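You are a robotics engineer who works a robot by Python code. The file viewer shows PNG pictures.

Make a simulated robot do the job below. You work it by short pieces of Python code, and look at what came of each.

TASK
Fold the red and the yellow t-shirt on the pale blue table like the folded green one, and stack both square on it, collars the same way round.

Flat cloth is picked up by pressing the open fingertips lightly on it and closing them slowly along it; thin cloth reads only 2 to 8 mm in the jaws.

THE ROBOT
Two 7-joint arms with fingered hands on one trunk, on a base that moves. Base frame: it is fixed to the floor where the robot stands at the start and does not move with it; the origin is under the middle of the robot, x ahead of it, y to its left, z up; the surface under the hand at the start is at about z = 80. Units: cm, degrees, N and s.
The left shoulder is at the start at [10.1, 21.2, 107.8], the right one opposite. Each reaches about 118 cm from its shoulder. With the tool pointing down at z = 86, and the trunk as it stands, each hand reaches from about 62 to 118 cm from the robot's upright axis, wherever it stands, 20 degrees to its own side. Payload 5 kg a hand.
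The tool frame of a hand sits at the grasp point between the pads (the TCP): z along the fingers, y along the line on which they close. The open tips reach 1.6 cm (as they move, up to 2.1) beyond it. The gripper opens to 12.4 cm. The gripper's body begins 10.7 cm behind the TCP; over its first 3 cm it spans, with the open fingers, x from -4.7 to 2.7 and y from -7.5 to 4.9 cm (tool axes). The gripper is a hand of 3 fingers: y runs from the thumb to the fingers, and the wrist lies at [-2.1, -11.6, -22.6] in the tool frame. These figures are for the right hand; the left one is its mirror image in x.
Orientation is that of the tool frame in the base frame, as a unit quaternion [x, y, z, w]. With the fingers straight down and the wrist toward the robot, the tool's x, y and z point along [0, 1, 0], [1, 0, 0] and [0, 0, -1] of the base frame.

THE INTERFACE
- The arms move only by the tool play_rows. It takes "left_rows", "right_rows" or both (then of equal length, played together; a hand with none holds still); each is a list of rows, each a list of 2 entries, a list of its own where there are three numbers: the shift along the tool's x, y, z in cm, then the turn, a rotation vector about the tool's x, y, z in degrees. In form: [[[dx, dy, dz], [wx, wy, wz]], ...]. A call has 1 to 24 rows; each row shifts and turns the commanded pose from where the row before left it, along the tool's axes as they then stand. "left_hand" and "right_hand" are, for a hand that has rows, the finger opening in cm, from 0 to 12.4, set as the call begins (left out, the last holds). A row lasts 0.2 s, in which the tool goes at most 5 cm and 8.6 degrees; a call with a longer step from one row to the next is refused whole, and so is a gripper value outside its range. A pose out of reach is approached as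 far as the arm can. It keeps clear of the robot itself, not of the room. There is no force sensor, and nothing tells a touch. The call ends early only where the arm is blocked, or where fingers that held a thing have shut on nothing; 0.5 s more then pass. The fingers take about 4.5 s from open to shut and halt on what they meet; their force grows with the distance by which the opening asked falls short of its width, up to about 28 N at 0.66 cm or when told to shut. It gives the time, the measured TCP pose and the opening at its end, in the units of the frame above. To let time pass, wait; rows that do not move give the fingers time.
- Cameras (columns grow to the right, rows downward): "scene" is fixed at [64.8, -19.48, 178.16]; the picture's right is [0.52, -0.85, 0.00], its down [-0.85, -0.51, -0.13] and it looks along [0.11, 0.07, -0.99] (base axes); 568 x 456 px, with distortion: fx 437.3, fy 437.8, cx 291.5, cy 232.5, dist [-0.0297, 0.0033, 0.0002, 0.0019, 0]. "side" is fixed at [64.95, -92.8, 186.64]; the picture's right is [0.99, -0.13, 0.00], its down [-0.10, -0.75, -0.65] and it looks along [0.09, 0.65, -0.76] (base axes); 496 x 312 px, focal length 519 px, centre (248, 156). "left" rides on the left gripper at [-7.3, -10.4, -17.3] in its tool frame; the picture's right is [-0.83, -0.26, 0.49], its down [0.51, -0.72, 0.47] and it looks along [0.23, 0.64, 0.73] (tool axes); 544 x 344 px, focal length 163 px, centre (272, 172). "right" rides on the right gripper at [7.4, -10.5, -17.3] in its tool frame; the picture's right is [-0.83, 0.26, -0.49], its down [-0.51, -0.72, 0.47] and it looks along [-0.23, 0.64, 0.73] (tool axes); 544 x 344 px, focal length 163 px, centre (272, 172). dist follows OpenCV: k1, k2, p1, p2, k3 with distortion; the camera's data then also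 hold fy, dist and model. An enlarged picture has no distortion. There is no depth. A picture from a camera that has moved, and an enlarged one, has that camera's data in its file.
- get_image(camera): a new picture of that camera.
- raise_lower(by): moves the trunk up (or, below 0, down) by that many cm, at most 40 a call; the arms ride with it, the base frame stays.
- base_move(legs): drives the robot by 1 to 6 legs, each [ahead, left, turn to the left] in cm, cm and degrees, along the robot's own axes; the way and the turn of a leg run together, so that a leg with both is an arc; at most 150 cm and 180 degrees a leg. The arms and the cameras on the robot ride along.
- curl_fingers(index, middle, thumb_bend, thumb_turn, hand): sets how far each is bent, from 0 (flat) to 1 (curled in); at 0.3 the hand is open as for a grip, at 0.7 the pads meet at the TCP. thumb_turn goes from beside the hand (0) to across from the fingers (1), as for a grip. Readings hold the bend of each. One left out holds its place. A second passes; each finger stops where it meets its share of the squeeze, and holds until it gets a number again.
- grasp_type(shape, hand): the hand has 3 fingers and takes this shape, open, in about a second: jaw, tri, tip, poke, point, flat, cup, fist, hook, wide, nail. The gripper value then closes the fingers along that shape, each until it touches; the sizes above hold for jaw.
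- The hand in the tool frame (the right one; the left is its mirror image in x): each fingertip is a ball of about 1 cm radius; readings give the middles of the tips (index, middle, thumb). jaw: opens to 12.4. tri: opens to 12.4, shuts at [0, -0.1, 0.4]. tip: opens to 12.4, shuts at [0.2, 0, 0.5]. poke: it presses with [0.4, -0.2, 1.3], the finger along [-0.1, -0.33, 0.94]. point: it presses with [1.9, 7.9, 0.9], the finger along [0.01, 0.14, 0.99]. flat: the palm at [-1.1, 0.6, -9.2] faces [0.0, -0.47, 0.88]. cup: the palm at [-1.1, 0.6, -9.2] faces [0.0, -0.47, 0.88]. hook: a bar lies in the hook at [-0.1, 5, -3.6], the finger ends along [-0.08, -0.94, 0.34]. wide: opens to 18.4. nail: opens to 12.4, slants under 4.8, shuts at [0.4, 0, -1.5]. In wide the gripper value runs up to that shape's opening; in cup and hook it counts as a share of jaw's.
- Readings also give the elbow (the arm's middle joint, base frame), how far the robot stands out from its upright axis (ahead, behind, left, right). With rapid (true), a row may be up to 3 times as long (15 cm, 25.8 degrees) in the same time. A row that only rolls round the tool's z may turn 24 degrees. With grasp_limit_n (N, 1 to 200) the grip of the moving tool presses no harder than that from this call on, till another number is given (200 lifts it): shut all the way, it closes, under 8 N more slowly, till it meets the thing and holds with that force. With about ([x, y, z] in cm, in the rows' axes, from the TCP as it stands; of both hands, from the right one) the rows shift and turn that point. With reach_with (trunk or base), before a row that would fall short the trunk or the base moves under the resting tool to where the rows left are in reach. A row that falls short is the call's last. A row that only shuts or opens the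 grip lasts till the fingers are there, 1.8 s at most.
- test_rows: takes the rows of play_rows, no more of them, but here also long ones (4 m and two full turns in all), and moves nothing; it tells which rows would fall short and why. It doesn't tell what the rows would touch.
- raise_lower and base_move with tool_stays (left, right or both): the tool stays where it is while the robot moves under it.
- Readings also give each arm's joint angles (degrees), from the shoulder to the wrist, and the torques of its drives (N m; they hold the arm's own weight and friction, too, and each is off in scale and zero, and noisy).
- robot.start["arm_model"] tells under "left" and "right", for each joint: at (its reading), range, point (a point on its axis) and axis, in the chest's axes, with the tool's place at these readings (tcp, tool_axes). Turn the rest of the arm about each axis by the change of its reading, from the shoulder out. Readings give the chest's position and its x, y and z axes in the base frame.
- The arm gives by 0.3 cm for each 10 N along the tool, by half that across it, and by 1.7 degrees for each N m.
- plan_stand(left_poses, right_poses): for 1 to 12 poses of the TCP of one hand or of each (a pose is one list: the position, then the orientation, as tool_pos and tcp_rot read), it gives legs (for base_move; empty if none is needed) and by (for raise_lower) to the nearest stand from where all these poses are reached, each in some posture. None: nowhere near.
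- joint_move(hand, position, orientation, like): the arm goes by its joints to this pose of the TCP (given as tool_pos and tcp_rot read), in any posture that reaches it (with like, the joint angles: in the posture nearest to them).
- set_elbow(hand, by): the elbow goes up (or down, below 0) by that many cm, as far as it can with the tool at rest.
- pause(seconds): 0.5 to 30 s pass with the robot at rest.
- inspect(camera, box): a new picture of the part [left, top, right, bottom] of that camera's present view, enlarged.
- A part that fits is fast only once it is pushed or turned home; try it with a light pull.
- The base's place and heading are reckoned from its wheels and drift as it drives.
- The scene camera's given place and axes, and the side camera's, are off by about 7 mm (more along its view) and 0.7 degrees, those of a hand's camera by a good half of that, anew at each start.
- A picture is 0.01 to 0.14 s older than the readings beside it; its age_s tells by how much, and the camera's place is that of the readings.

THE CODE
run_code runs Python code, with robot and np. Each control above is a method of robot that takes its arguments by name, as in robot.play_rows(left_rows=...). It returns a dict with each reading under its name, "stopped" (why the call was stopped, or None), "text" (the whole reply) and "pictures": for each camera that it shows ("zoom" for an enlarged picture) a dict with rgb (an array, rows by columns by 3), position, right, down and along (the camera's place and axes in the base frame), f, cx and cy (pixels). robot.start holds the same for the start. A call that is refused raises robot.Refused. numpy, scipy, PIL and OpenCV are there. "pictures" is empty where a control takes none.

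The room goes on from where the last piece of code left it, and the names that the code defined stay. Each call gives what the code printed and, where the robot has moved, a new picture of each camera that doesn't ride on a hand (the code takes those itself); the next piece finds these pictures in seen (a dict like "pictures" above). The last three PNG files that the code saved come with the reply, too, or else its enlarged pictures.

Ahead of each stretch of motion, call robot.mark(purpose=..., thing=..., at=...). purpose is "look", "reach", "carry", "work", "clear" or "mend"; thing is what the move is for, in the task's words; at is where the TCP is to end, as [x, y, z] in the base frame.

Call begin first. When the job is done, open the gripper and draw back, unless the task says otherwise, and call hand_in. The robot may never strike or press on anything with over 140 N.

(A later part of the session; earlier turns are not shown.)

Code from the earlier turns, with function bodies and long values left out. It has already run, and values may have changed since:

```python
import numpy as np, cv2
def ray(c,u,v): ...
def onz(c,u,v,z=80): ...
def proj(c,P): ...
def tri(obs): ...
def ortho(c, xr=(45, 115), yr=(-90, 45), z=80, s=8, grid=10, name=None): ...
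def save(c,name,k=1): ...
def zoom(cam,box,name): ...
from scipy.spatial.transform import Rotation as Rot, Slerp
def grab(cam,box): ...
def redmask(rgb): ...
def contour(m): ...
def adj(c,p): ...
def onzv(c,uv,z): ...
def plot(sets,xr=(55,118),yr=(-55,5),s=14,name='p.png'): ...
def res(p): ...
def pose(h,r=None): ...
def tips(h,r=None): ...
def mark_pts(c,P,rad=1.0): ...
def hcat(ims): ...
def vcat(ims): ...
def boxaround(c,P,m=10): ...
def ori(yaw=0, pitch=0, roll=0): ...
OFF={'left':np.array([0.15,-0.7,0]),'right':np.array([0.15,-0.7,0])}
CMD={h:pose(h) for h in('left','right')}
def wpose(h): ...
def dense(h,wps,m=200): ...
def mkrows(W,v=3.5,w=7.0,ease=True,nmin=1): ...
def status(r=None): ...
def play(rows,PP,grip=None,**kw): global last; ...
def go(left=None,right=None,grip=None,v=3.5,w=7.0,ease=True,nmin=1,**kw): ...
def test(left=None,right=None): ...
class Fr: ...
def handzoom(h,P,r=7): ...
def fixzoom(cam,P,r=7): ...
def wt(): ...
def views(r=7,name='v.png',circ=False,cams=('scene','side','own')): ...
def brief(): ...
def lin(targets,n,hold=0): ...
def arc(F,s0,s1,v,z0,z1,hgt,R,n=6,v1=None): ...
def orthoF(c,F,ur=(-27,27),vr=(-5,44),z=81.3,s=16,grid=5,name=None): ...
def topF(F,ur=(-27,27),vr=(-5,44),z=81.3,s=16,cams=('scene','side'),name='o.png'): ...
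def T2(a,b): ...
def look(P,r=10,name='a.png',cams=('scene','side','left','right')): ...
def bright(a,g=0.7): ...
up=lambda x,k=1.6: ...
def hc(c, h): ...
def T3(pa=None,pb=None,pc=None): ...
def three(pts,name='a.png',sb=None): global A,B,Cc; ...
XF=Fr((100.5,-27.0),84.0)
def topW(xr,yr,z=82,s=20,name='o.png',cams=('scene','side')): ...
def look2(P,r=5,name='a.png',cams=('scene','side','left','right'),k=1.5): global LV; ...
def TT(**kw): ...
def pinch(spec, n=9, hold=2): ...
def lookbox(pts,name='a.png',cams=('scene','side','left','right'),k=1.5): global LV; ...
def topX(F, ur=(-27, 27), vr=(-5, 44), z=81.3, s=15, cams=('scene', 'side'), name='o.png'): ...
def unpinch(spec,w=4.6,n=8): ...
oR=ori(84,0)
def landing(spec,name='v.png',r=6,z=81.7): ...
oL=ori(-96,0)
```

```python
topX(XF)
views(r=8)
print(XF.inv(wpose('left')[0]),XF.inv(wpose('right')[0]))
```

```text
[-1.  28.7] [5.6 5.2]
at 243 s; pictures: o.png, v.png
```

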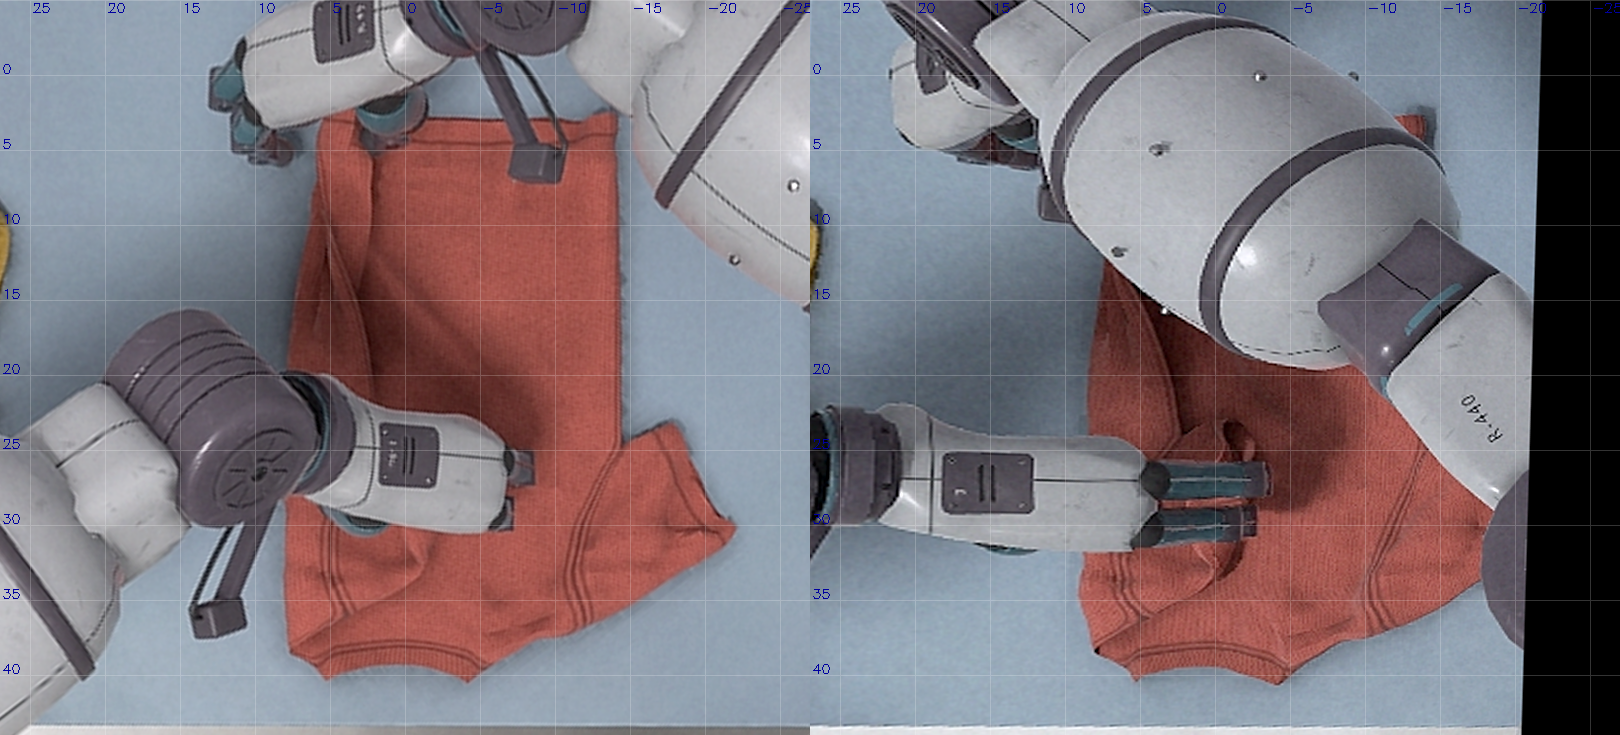

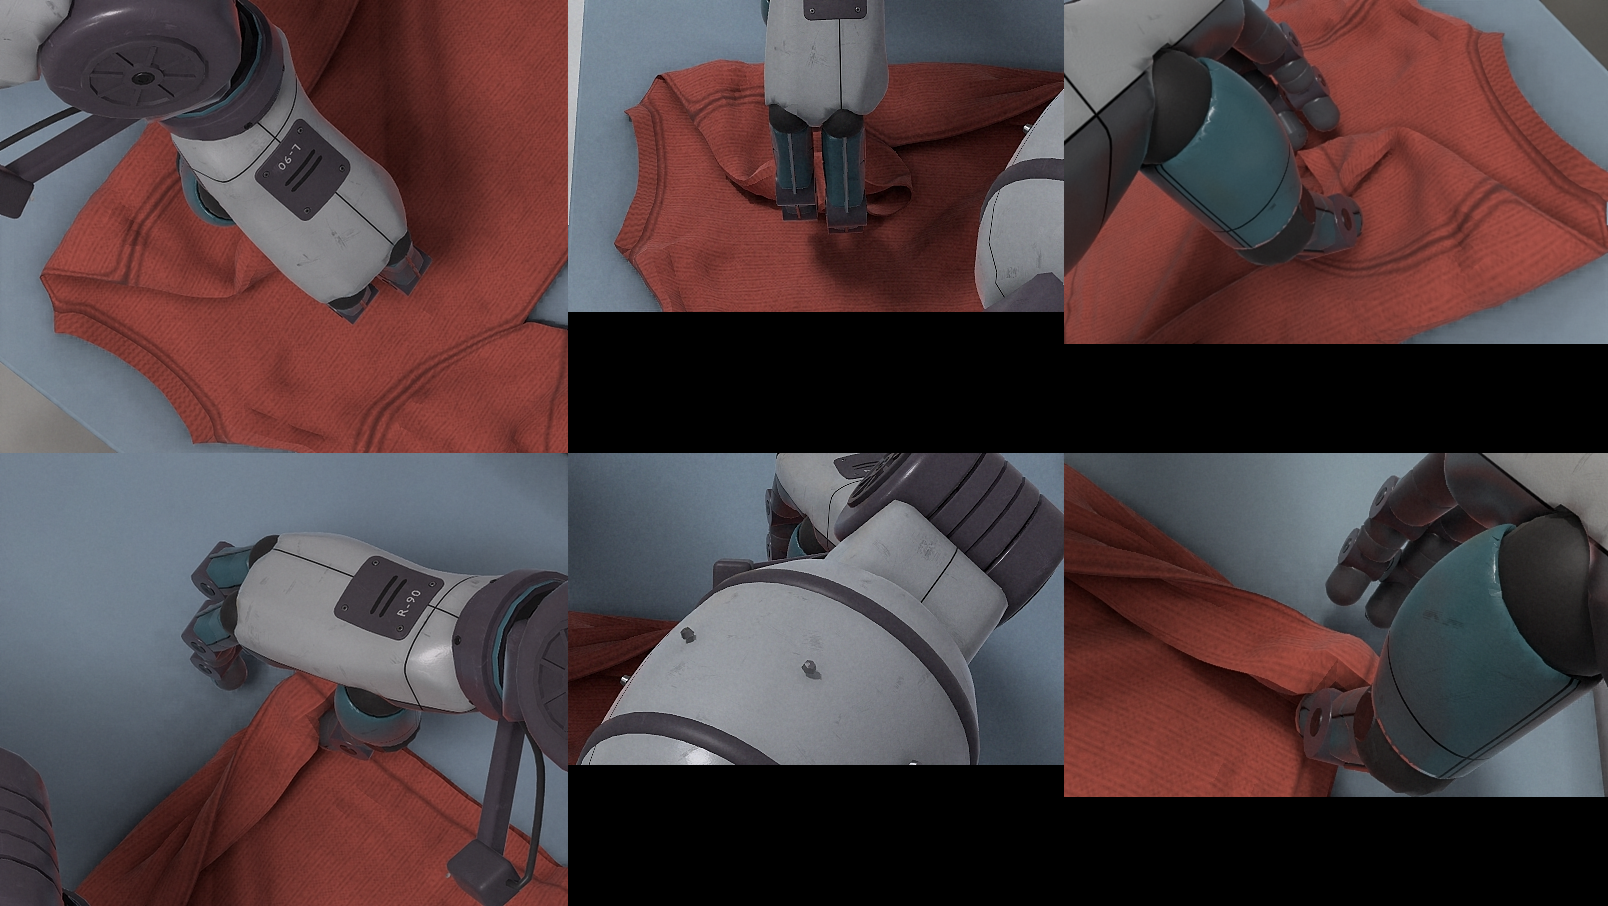

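```python
RL=ori(-96);RR=ori(84)
L=[(XF(-1.5,28.6,88.0),RL),(XF(-10,27.8,89.5),RL),(XF(-18.7,27.2,85.0),RL)]
Rr=[(XF(5.6,5.2,87.5),RR),(XF(-4,5.2,89.0),RR),(XF(-11.9,5.3,84.5),RR)]
test(left=L,right=Rr)
robot.mark(purpose="reach",thing="red t-shirt, right sleeve and hem corner",at=list(map(float,XF(-18.7,27.2,82))))
go(left=L,right=Rr,grip={'left':4.6,'right':4.5});status()
landing(['left','right']);topX(XF)
```

```text
every row is in reach
left fingertips at the last pose, as now bent (base frame): [[71.2, -46.4, 84.4], [73.5, -46.6, 84.4], [72.6, -40.4, 84.7]]
right fingertips at the last pose, as now bent (base frame): [[93.5, -35.8, 84.0], [95.9, -36.1, 84.1], [93.8, -42.0, 84.2]]
left world [ 71.48 -42.78  84.96] err [-0.01 -0.03 -0.04] 0.5deg grip 4.6 q [111.4, 33.2, -99.2, 106.3, 97.7, -45.8, -29.1] elb [61.0, 8.5, 116.4]
    tips [[70.37, -45.99, 84.46], [72.66, -46.24, 84.49], [71.82, -39.46, 84.66]] tau [42.06, 1.47, 16.18, 2.12, 0.74, 0.81, 0.26]
right world [ 93.96 -38.37  84.5 ] err [-0.03 -0.09  0.  ] 0.2deg grip 4.52 q [100.4, 29.7, -78.0, 73.8, 101.3, -62.0, -49.1] elb [60.01, -77.71, 109.4]
    tips [[93.49, -35.07, 84.01], [95.85, -35.37, 84.13], [93.59, -41.67, 84.18]] tau [51.34, 3.62, 16.18, 3.83, 0.49, 0.25, 0.21]
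at 245 s; pictures: scene, side, v.png, o.png
```

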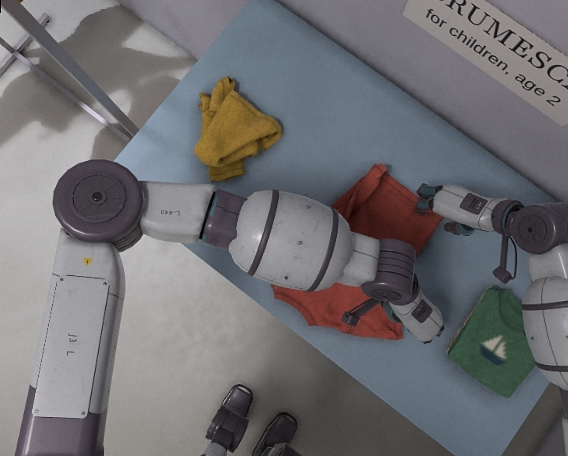

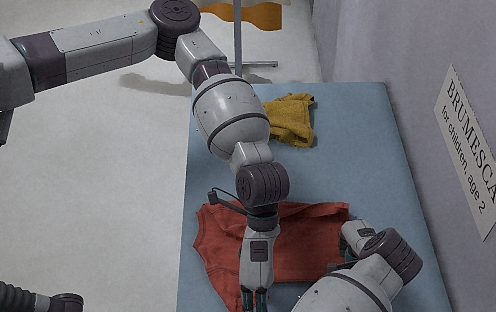

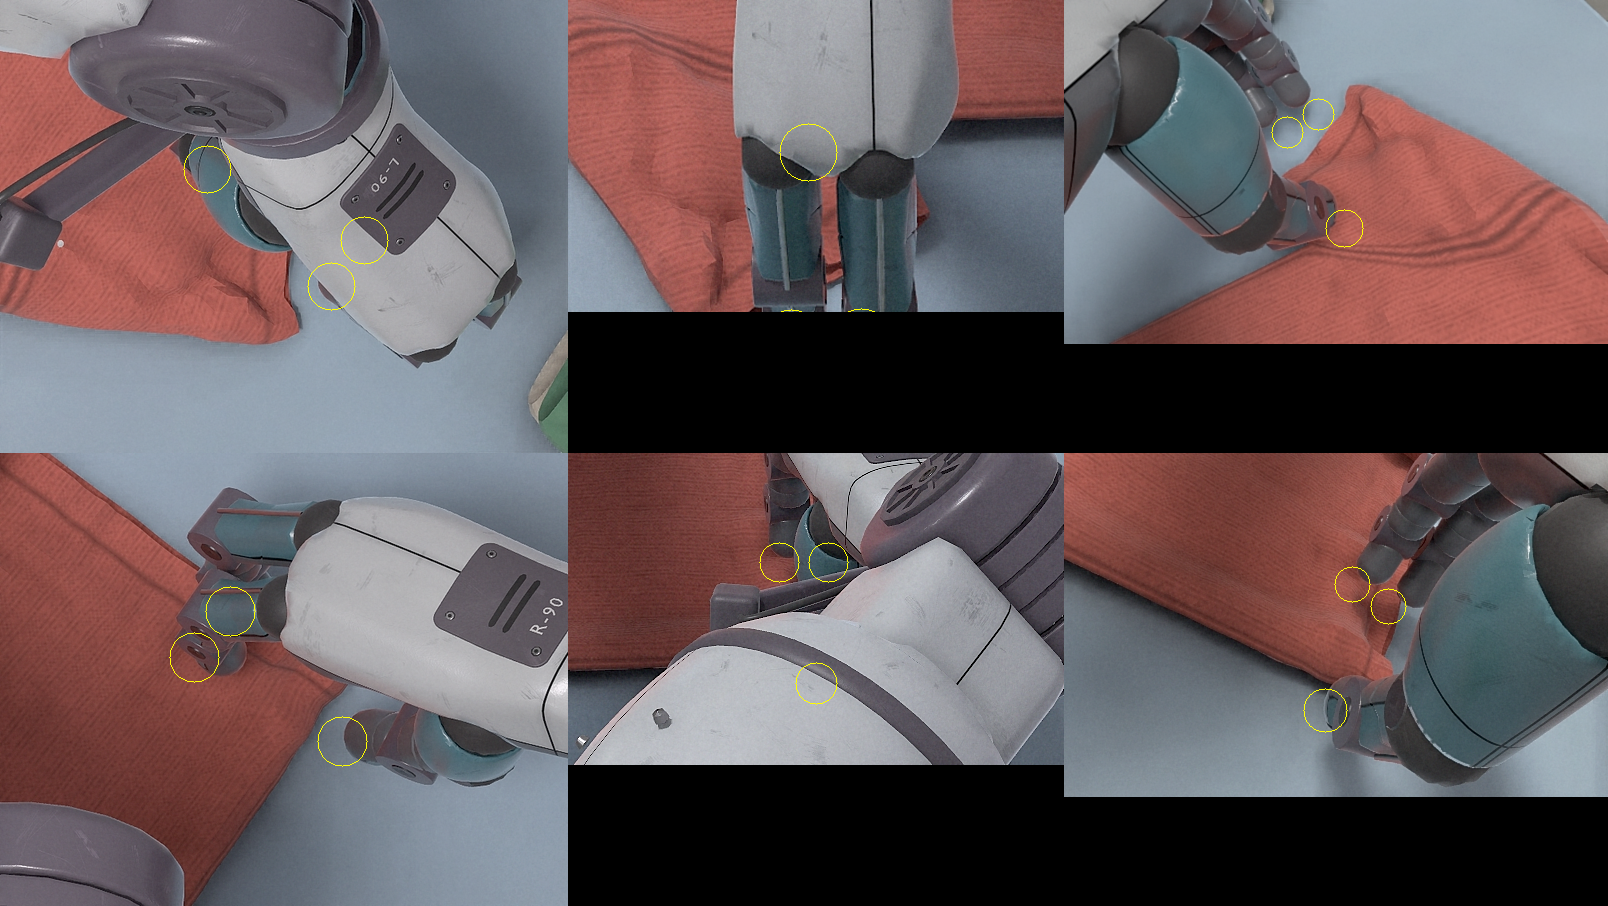

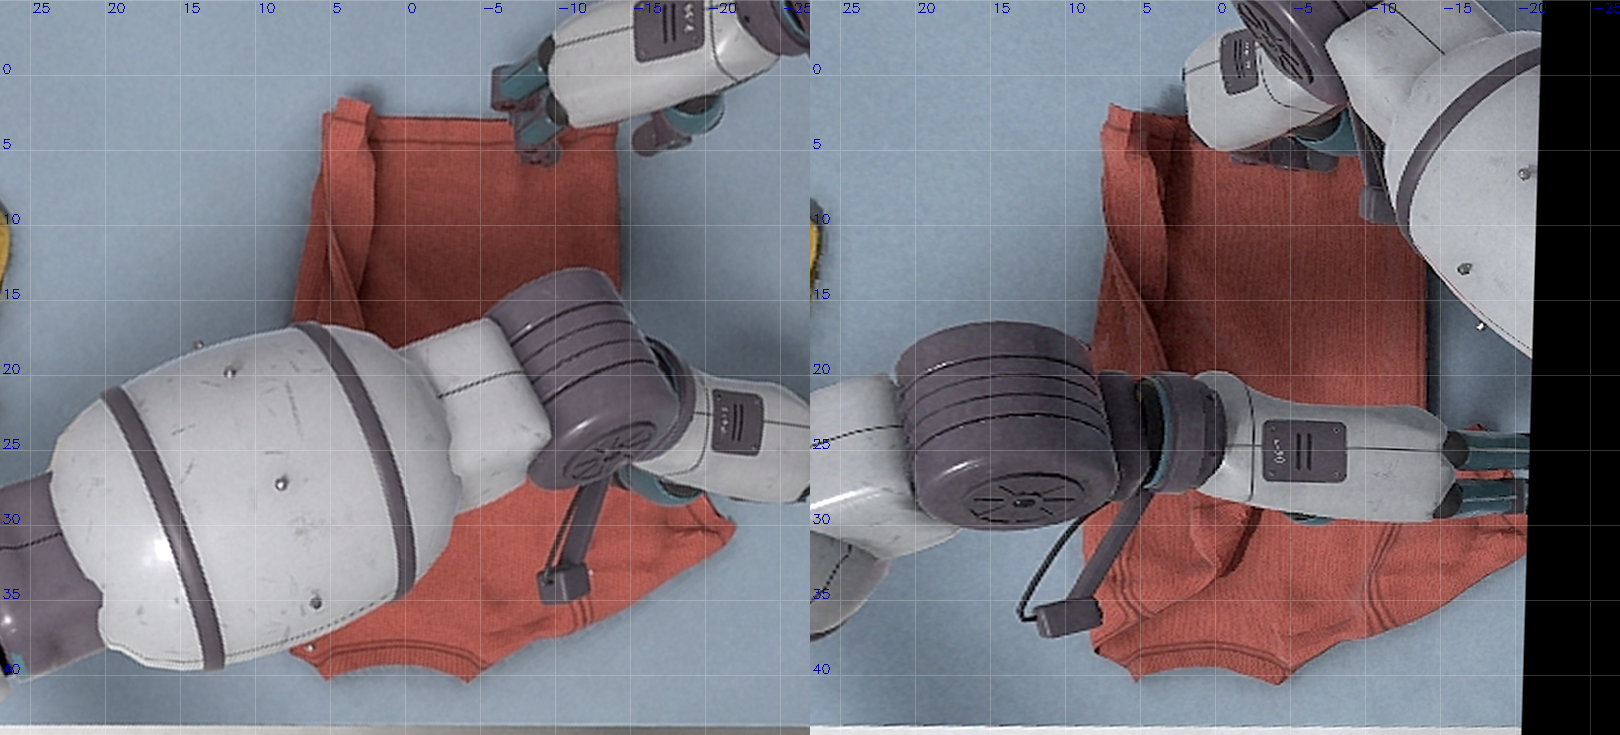

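```python
go(left=[(XF(-18.4,27.3,82.0),RL)],right=[(XF(-11.9,5.3,81.7),RR)],v=2.0);brief()
pinch({'left':(-2.0,0),'right':(1.9,0)},n=9)
views(r=7,cams=('scene','own','other'))
```

```text
l z 82.00 err [ 0.01 -0.06  0.16] rot [ 0.3 -0.  -0.3] g 4.64 [[-0.79, 3.21, 0.5], [1.52, 3.33, 0.44], [0.01, -3.34, 0.33]] [39.11, 0.72, 12.66, 2.23, 0.63, 0.36, 0.27]
r z 81.70 err [-0.01 -0.01  0.22] rot [ 0.   0.1 -0. ] g 4.52 [[0.82, 3.23, 0.48], [-1.56, 3.18, 0.36], [0.02, -3.32, 0.33]] [48.58, 4.86, 14.59, 3.98, 0.4, -0.02, 0.21]
l z 82.00 err [-0.06 -0.05  0.2 ] rot [ 0.3 -0.  -0.3] g 0.0 [[-1.04, 0.62, 0.6], [1.52, 0.28, 0.55], [-0.01, -1.17, 0.38]] [38.48, 1.69, 12.05, 1.67, 0.4, 0.36, 0.18]
r z 81.70 err [-0.06  0.04  0.26] rot [ 0.1  0.1 -0.2] g 0.0 [[0.79, 0.62, 0.6], [-1.49, 0.37, 0.54], [0.05, -1.08, 0.45]] [47.17, 4.05, 14.42, 2.34, 0.18, 0.2, 0.17]
at 249 s; pictures: scene, side, v.png
```

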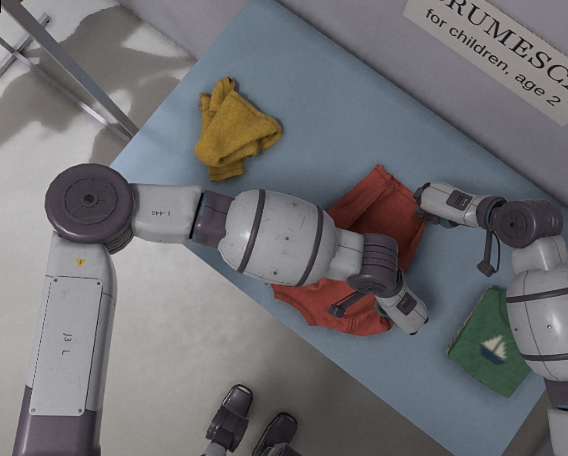

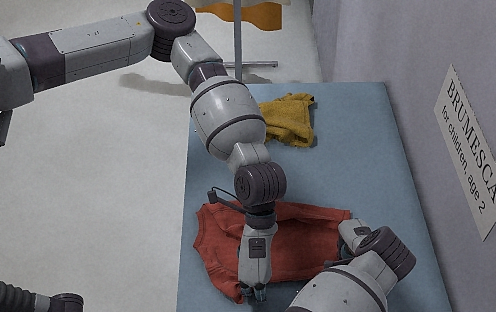

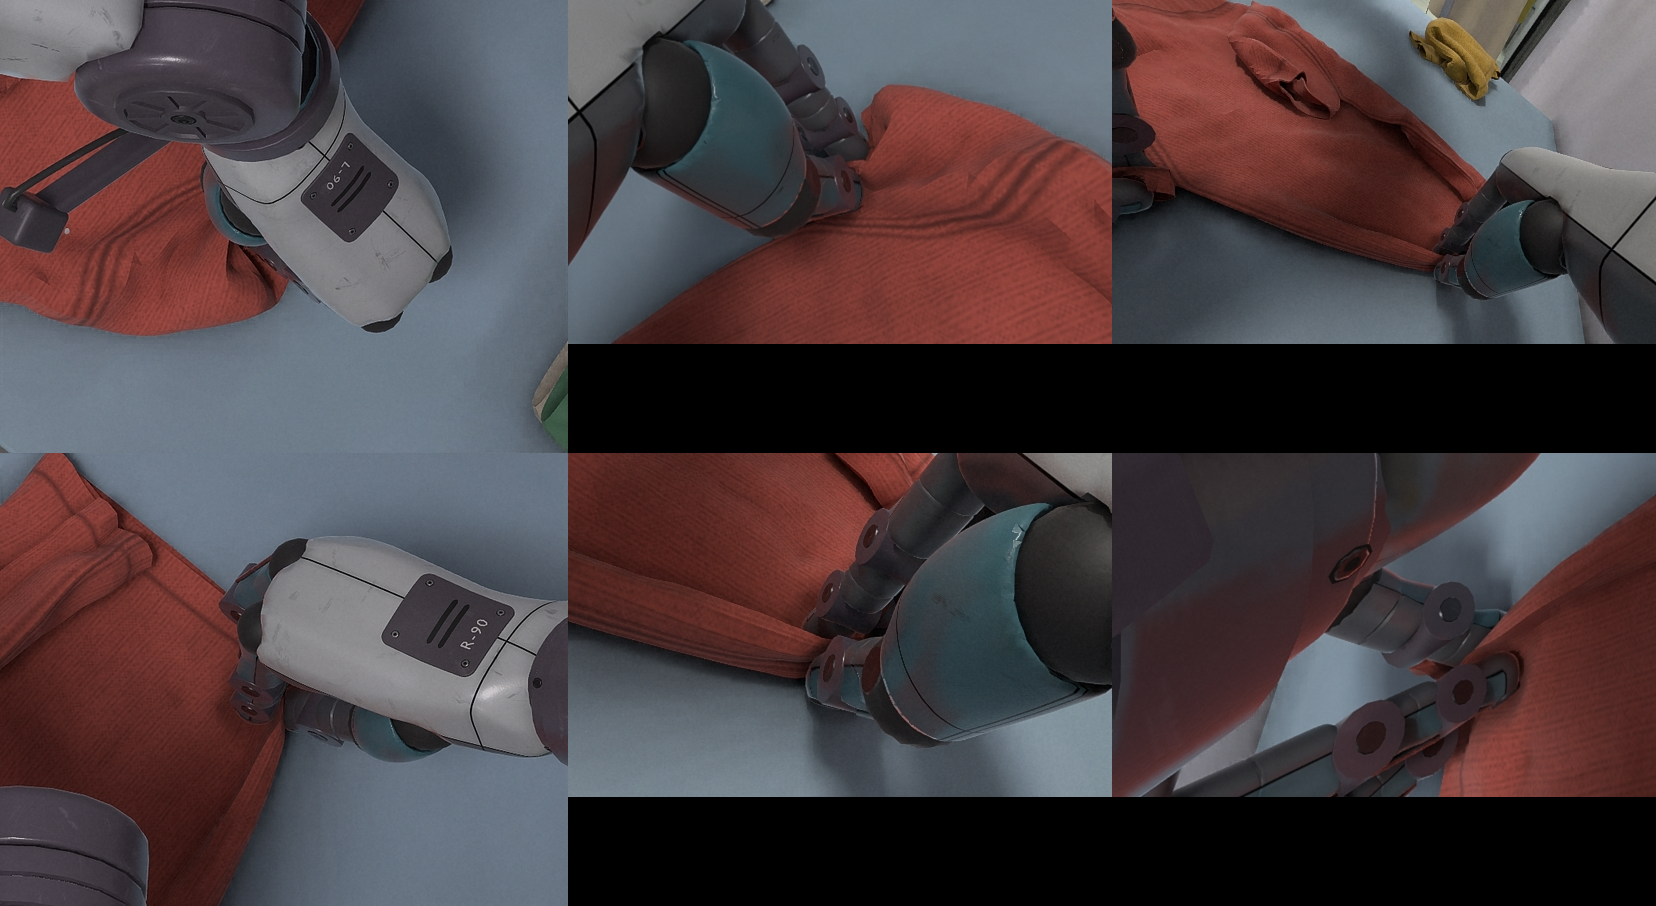

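```python
robot.mark(purpose="work",thing="red t-shirt, fold the right side in",at=list(map(float,XF(-4.8,27.5,84))))
L=arc(XF,-16.4,-4.8,27.3,82.0,84.0,4.0,RL,n=6,v1=27.6)
Rr=arc(XF,-10.0,-8.7,5.3,81.7,83.2,1.4,RR,n=6)
go(left=L,right=Rr,v=2.5);brief()
topX(XF);views(r=9,cams=('scene','side','own','other'))
```

```text
l z 84.00 err [0.04 0.01 0.02] rot [ 0.3 -0.  -0.2] g 0.0 [[-0.97, 0.6, 0.61], [1.71, 0.35, 0.44], [0.05, -1.07, 0.4]] [38.94, 2.23, 14.66, 2.4, 0.96, 0.28, 0.31]
r z 83.20 err [ 0.03 -0.02  0.03] rot [ 0.2  0.2 -0. ] g 0.0 [[0.93, 0.51, 0.64], [-1.32, 0.39, 0.44], [0.12, -0.94, 0.52]] [51.7, 4.11, 16.89, 3.43, 0.36, 0.45, 0.15]
at 252 s; pictures: scene, side, o.png
```

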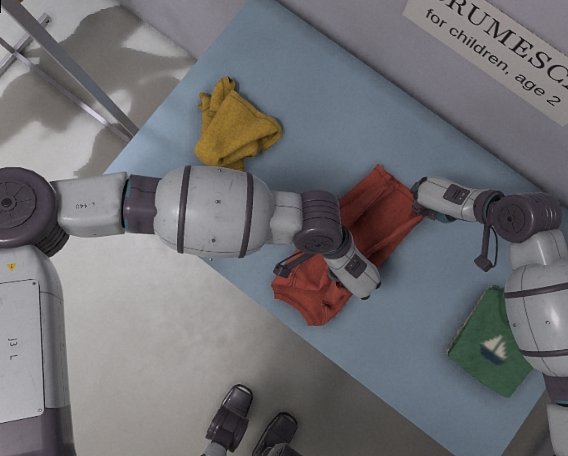

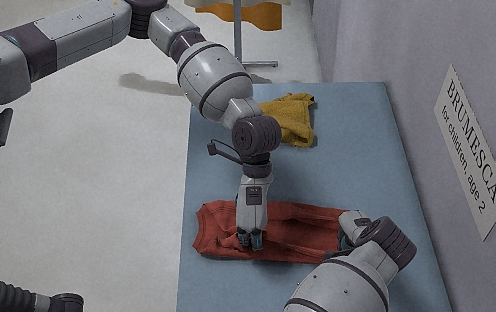

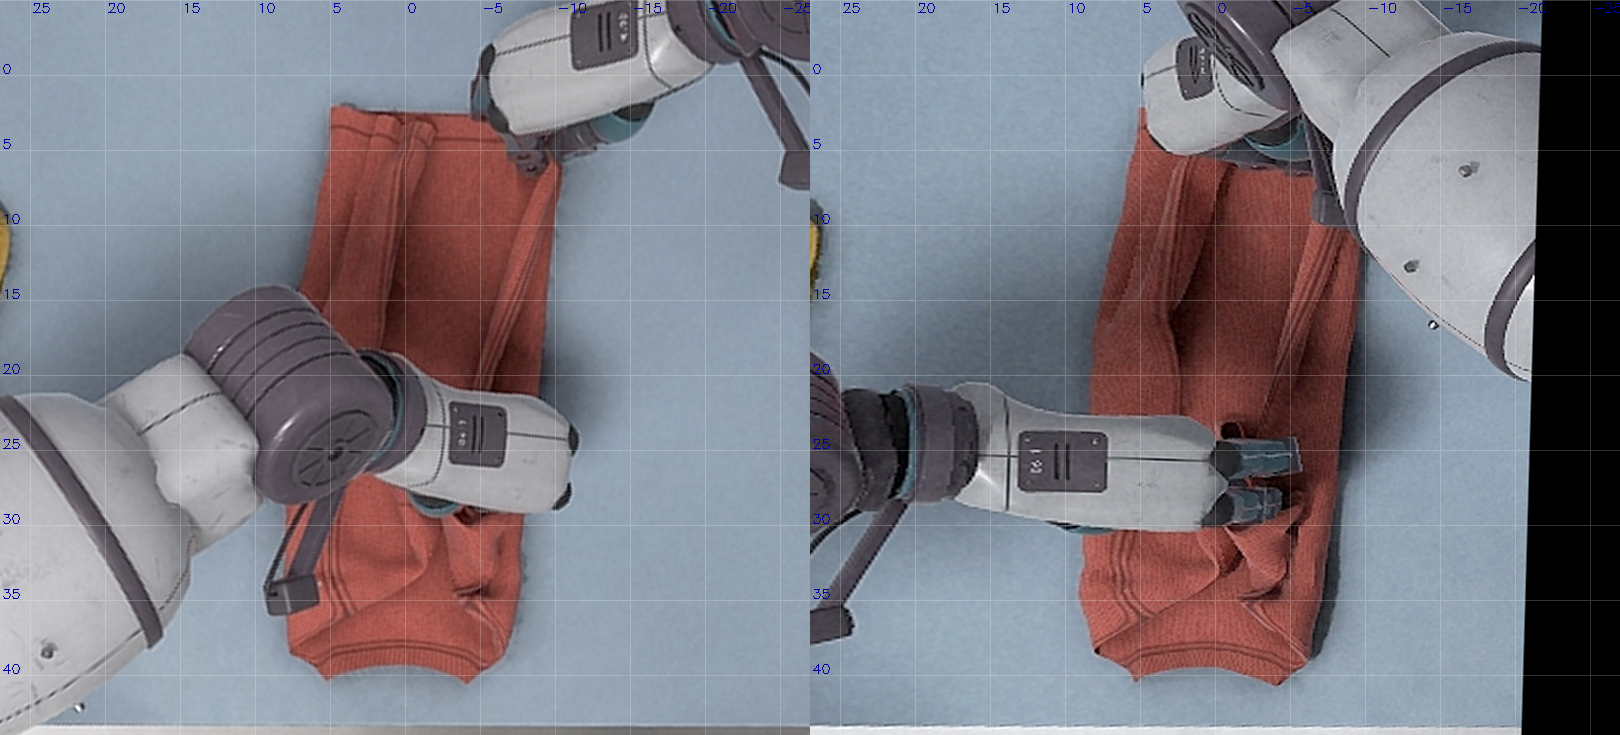

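```python
robot.mark(purpose="clear",thing="red t-shirt, right flap",at=list(map(float,XF(-1,27.5,90))))
unpinch({'left':(-1.0,0.4),'right':(1.6,0.4)},w=4.0,n=7)
L=[(XF(-2.0,27.6,84.9),RL),(XF(-0.5,27.0,91.0),RL)]
Rr=[(XF(-4.6,5.3,84.0),RR),(XF(-3.5,5.0,89.0),RR)]
go(left=L,right=Rr,v=2.5);status()
topX(XF);views(r=10,cams=('scene','side','own'))
```

```text
left world [ 73.53 -24.76  91.05] err [-0.07 -0.09  0.05] 0.4deg grip 4.08 q [114.0, 52.3, -94.5, 109.6, 110.7, -55.7, -47.2] elb [51.49, 21.1, 119.2]
    tips [[72.35, -27.55, 90.4], [74.84, -27.95, 90.53], [73.81, -21.69, 90.72]] tau [37.21, 1.74, 15.54, 0.46, 1.19, 0.39, 0.3]
right world [ 95.18 -29.98  89.  ] err [ 0.02 -0.02  0.  ] 0.3deg grip 4.04 q [104.5, 22.0, -78.5, 70.2, 100.0, -62.9, -43.5] elb [63.19, -71.71, 111.61]
    tips [[94.7, -26.95, 88.46], [97.05, -27.13, 88.42], [94.87, -33.05, 88.67]] tau [52.62, 3.18, 16.78, 3.69, 0.61, 0.36, 0.15]
at 255 s; pictures: scene, side, o.png, v.png
```

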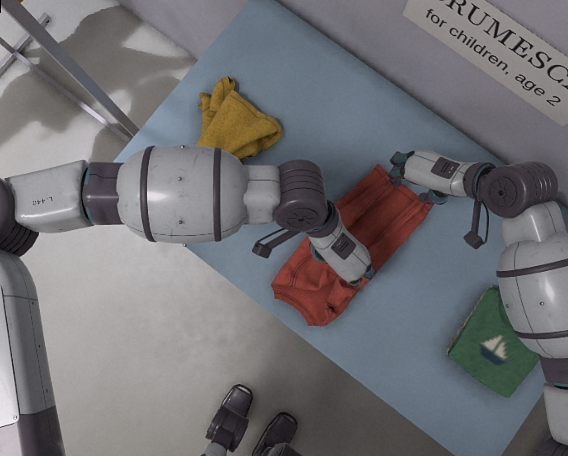

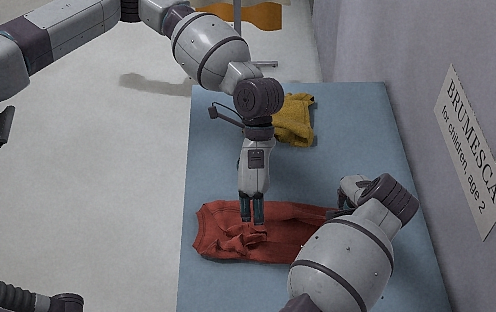

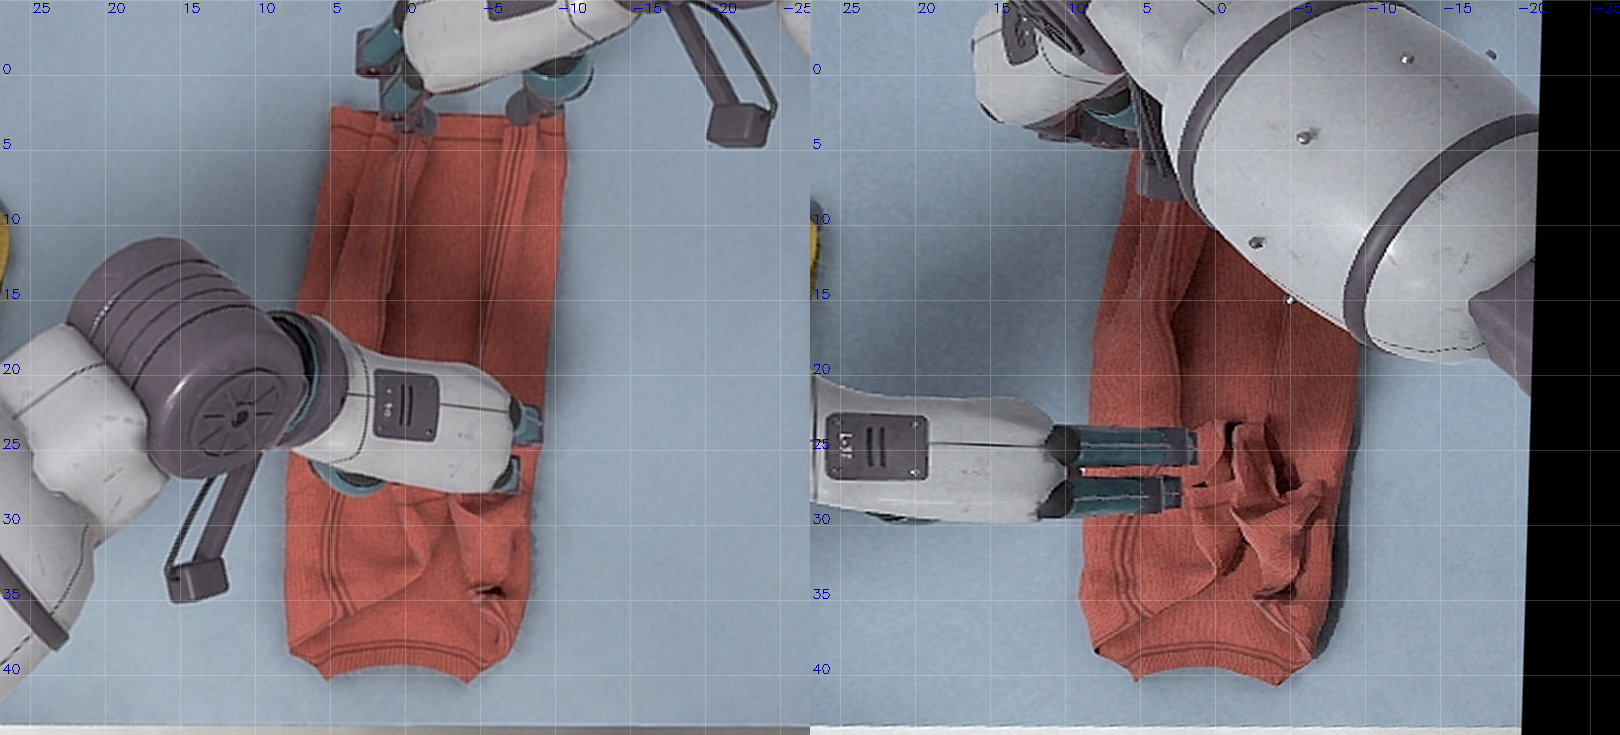

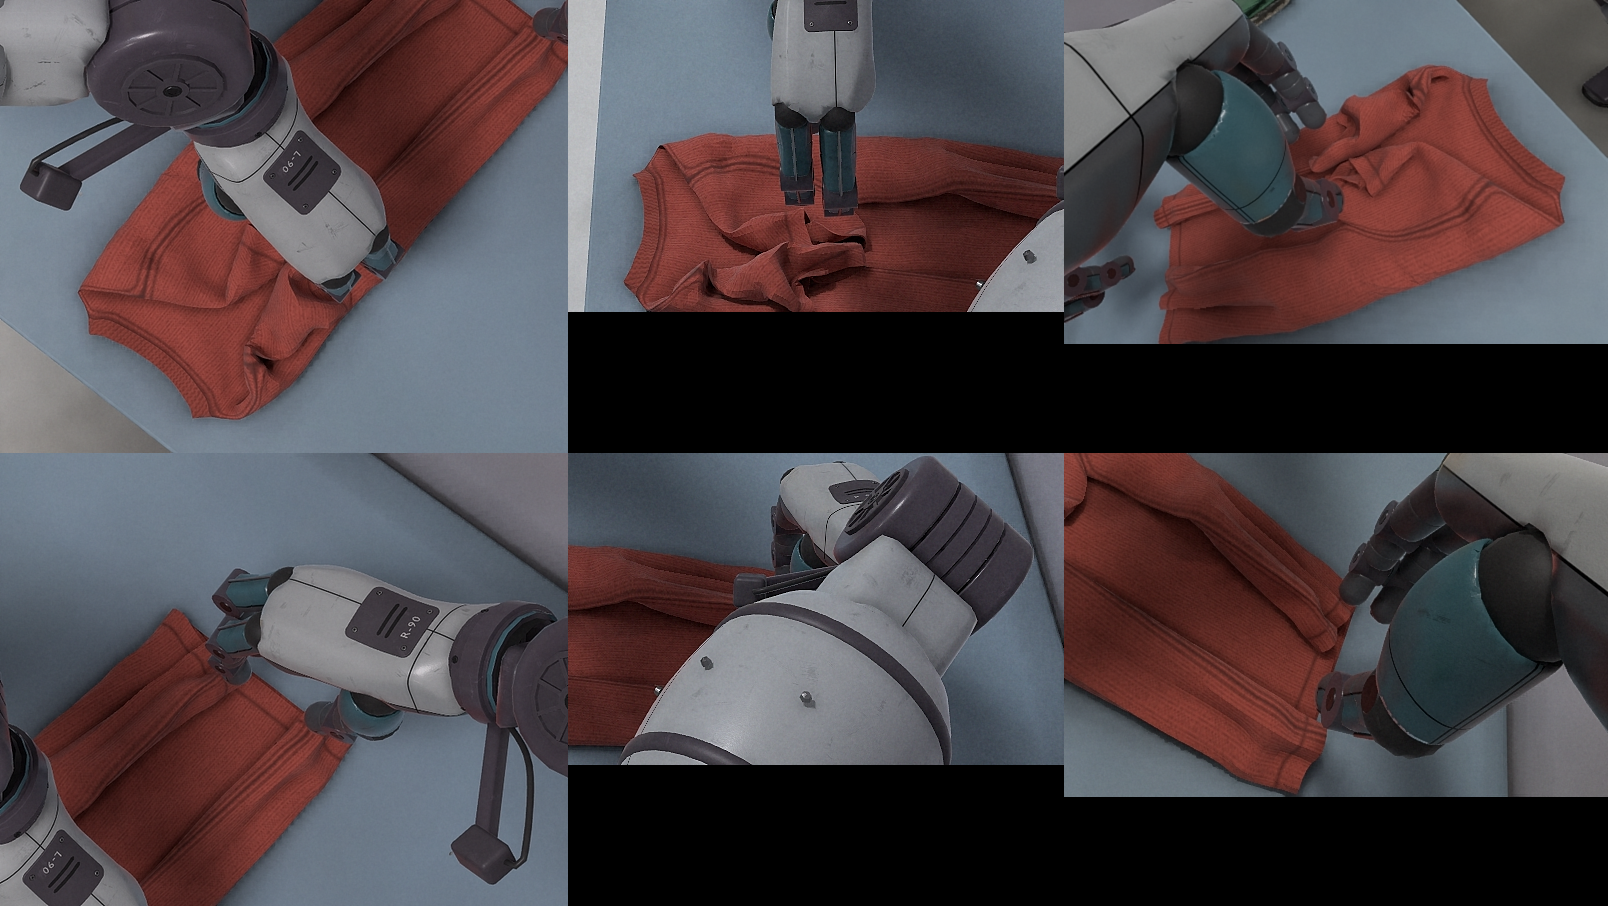

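```python
lookbox([XF(u,v,z) for u in(-10,9) for v in(20,41) for z in(81,85)],cams=('scene','side','left','right'))
```

```text
at 255 s; pictures: a.png
```

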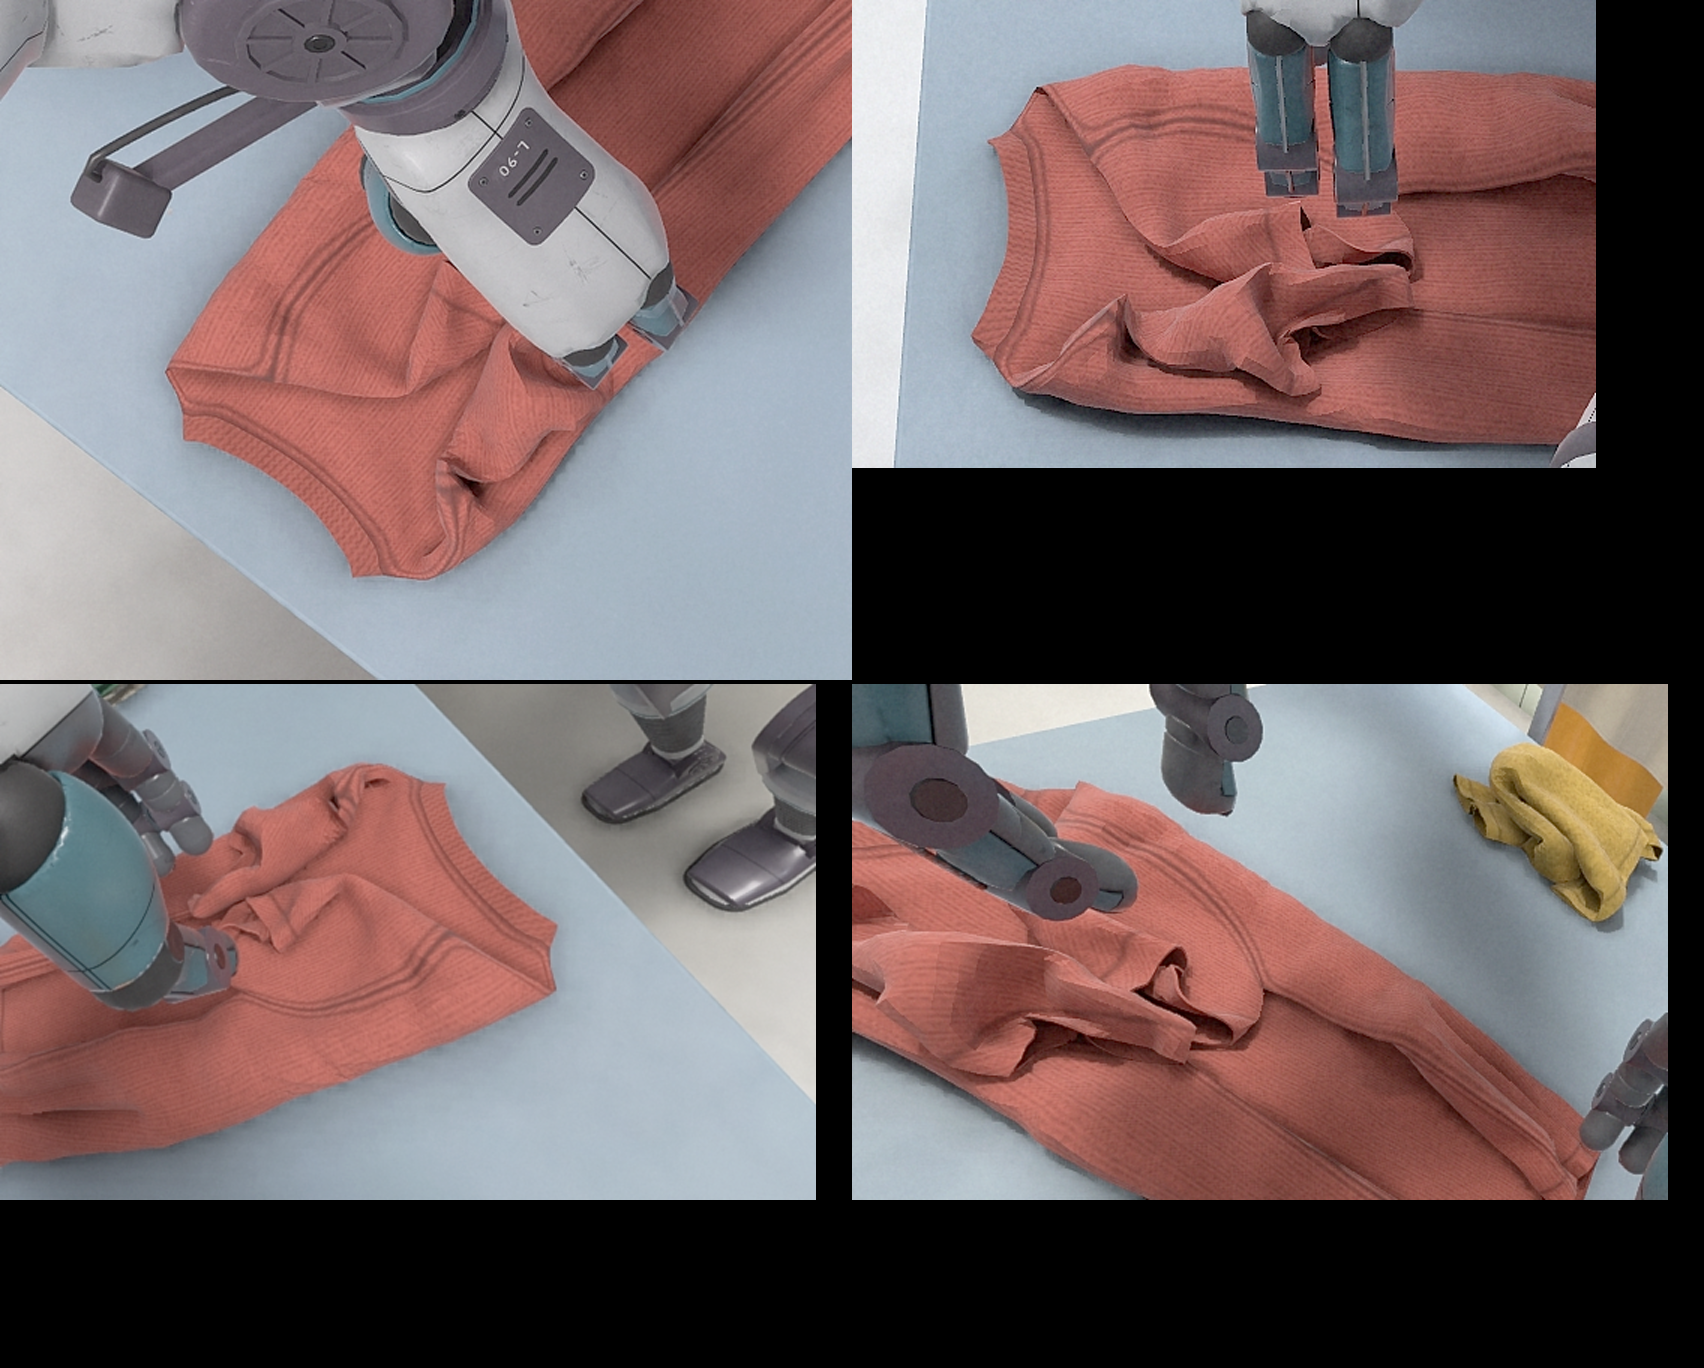

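```python
for nm,kw in dict(peak=dict(scene=(512,337),side=(1269,266)),seam=dict(scene=(441,459),side=(1124,295)),cuffout=dict(scene=(600,405),side=(1315,392),right=(1025,1070)),cuffend=dict(side=(1410,308),right=(1188,1060)),lpk=dict(side=(1302,203),right=(1180,947)),col=dict(scene=(353,576),side=(973,338))).items():
    P,e=TT(**kw);print(nm,P,XF.inv(P),e)
```

```text
peak [71.7, -27.3, 84.6] [-3.30877631 28.61087205] [[-1.2, 2.0], [2.4, -0.3]]
seam [65.9, -27.4, 83.9] [-4.01449359 34.36864619] [[-0.5, 0.8], [0.9, -0.0]]
cuffout [72.2, -31.8, 82.3] [-7.73186061 27.64323302] [[0.9, -13.4], [-8.9, 1.7], [-11.7, 2.5]]
cuffend [76.9, -29.0, 83.3] [-4.45591552 23.2616598 ] [[-0.6, -0.9], [-0.2, 0.9]]
lpk [73.3, -24.0, 83.7] [ 0.14039149 27.36458094] [[-0.1, 0.4], [0.1, -0.2]]
col [59.7, -26.9, 81.2] [-4.16530911 40.58694618] [[-0.0, -0.0], [-0.0, 0.1]]
at 255 s; pictures: none, as the robot has not moved
```

```python
HL=ori(-21,0,-8);HR=ori(9,0,8)
L=[(XF(6,18,94),ori(-65,0,-4)),(XF(5,7,90),ori(-30,0,-8)),(XF(2.8,4.3,85),HL)]
Rr=[(XF(-9,4.5,91),ori(45,0,4)),(XF(-10,4.3,88),ori(15,0,8)),(XF(-8.4,4.5,85),HR)]
L2=[(XF(2.8,4.3,82),HL),(XF(4,18,93),HL),(XF(5.5,31.5,85),HL)]
R2=[(XF(-8.4,4.5,82),HR),(XF(-7.2,18,93),HR),(XF(-5.7,31.5,85),HR)]
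def test2(left=None,right=None):
    a={}
    for h,x in(('left',left),('right',right)):
        if x is None: continue
        P=np.array([CMD[h][0]]+[np.array(p)+OFF[h] for p,_ in x]);Rs=Rot.concatenate([CMD[h][1]]+[r for _,r in x])
        d=Rs[:-1].inv().apply(np.diff(P,axis=0));w=np.degrees((Rs[:-1].inv()*Rs[1:]).as_rotvec())
        a[h+'_rows']=[[list(map(float,u)),list(map(float,v))] for u,v in zip(d,w)]
    r=robot.test_rows(**a);print(r['text']);return r
r=test2(L+L2,Rr+R2)
```

```text
every row is in reach
left fingertips at the last pose, as now bent (base frame): [[72.9, -20.9, 84.7], [73.8, -18.6, 84.3], [67.6, -17.9, 84.8]]
right fingertips at the last pose, as now bent (base frame): [[71.6, -28.7, 84.7], [71.9, -31.0, 84.4], [65.7, -30.4, 84.7]]
at 255 s; pictures: scene, side
```

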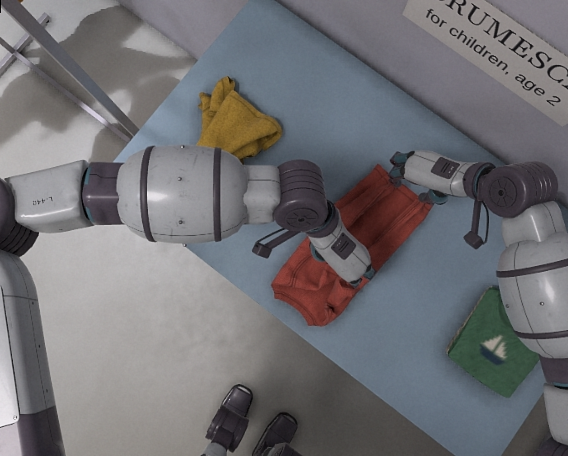

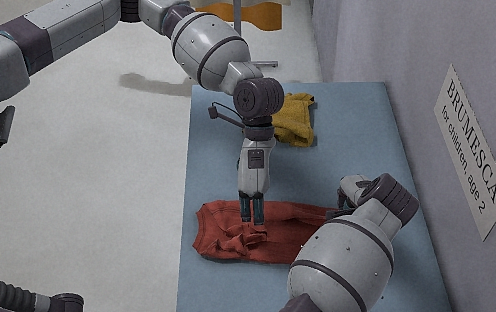

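```python
L[-1]=(XF(2.6,4.3,85),HL);Rr[-1]=(XF(-8.3,4.6,85),HR)
robot.mark(purpose="reach",thing="red t-shirt, hem corners",at=list(map(float,XF(2.6,4.3,82))))
go(left=L,right=Rr,grip={'left':4.9,'right':4.8});status()
landing(['left','right']);topX(XF)
```

```text
left world [ 96.49 -23.93  85.07] err [-0.01  0.03  0.07] 0.3deg grip 4.88 q [116.4, 40.8, -105.0, 89.0, 70.9, -38.7, 41.3] elb [57.9, 13.99, 119.69]
    tips [[99.41, -26.01, 84.67], [100.19, -23.7, 84.31], [93.2, -22.73, 84.79]] tau [45.11, 1.22, 16.08, -0.66, -0.09, 1.03, 0.22]
right world [ 95.11 -34.75  85.05] err [0.05 0.02 0.05] 0.2deg grip 4.68 q [103.2, 31.3, -86.4, 92.3, 48.8, -59.3, 62.9] elb [59.89, -78.78, 111.0]
    tips [[98.3, -33.25, 84.63], [98.71, -35.73, 84.36], [91.64, -35.23, 84.69]] tau [48.16, 3.5, 18.03, 2.68, -1.08, 0.51, 0.1]
at 258 s; pictures: scene, side, v.png, o.png
```

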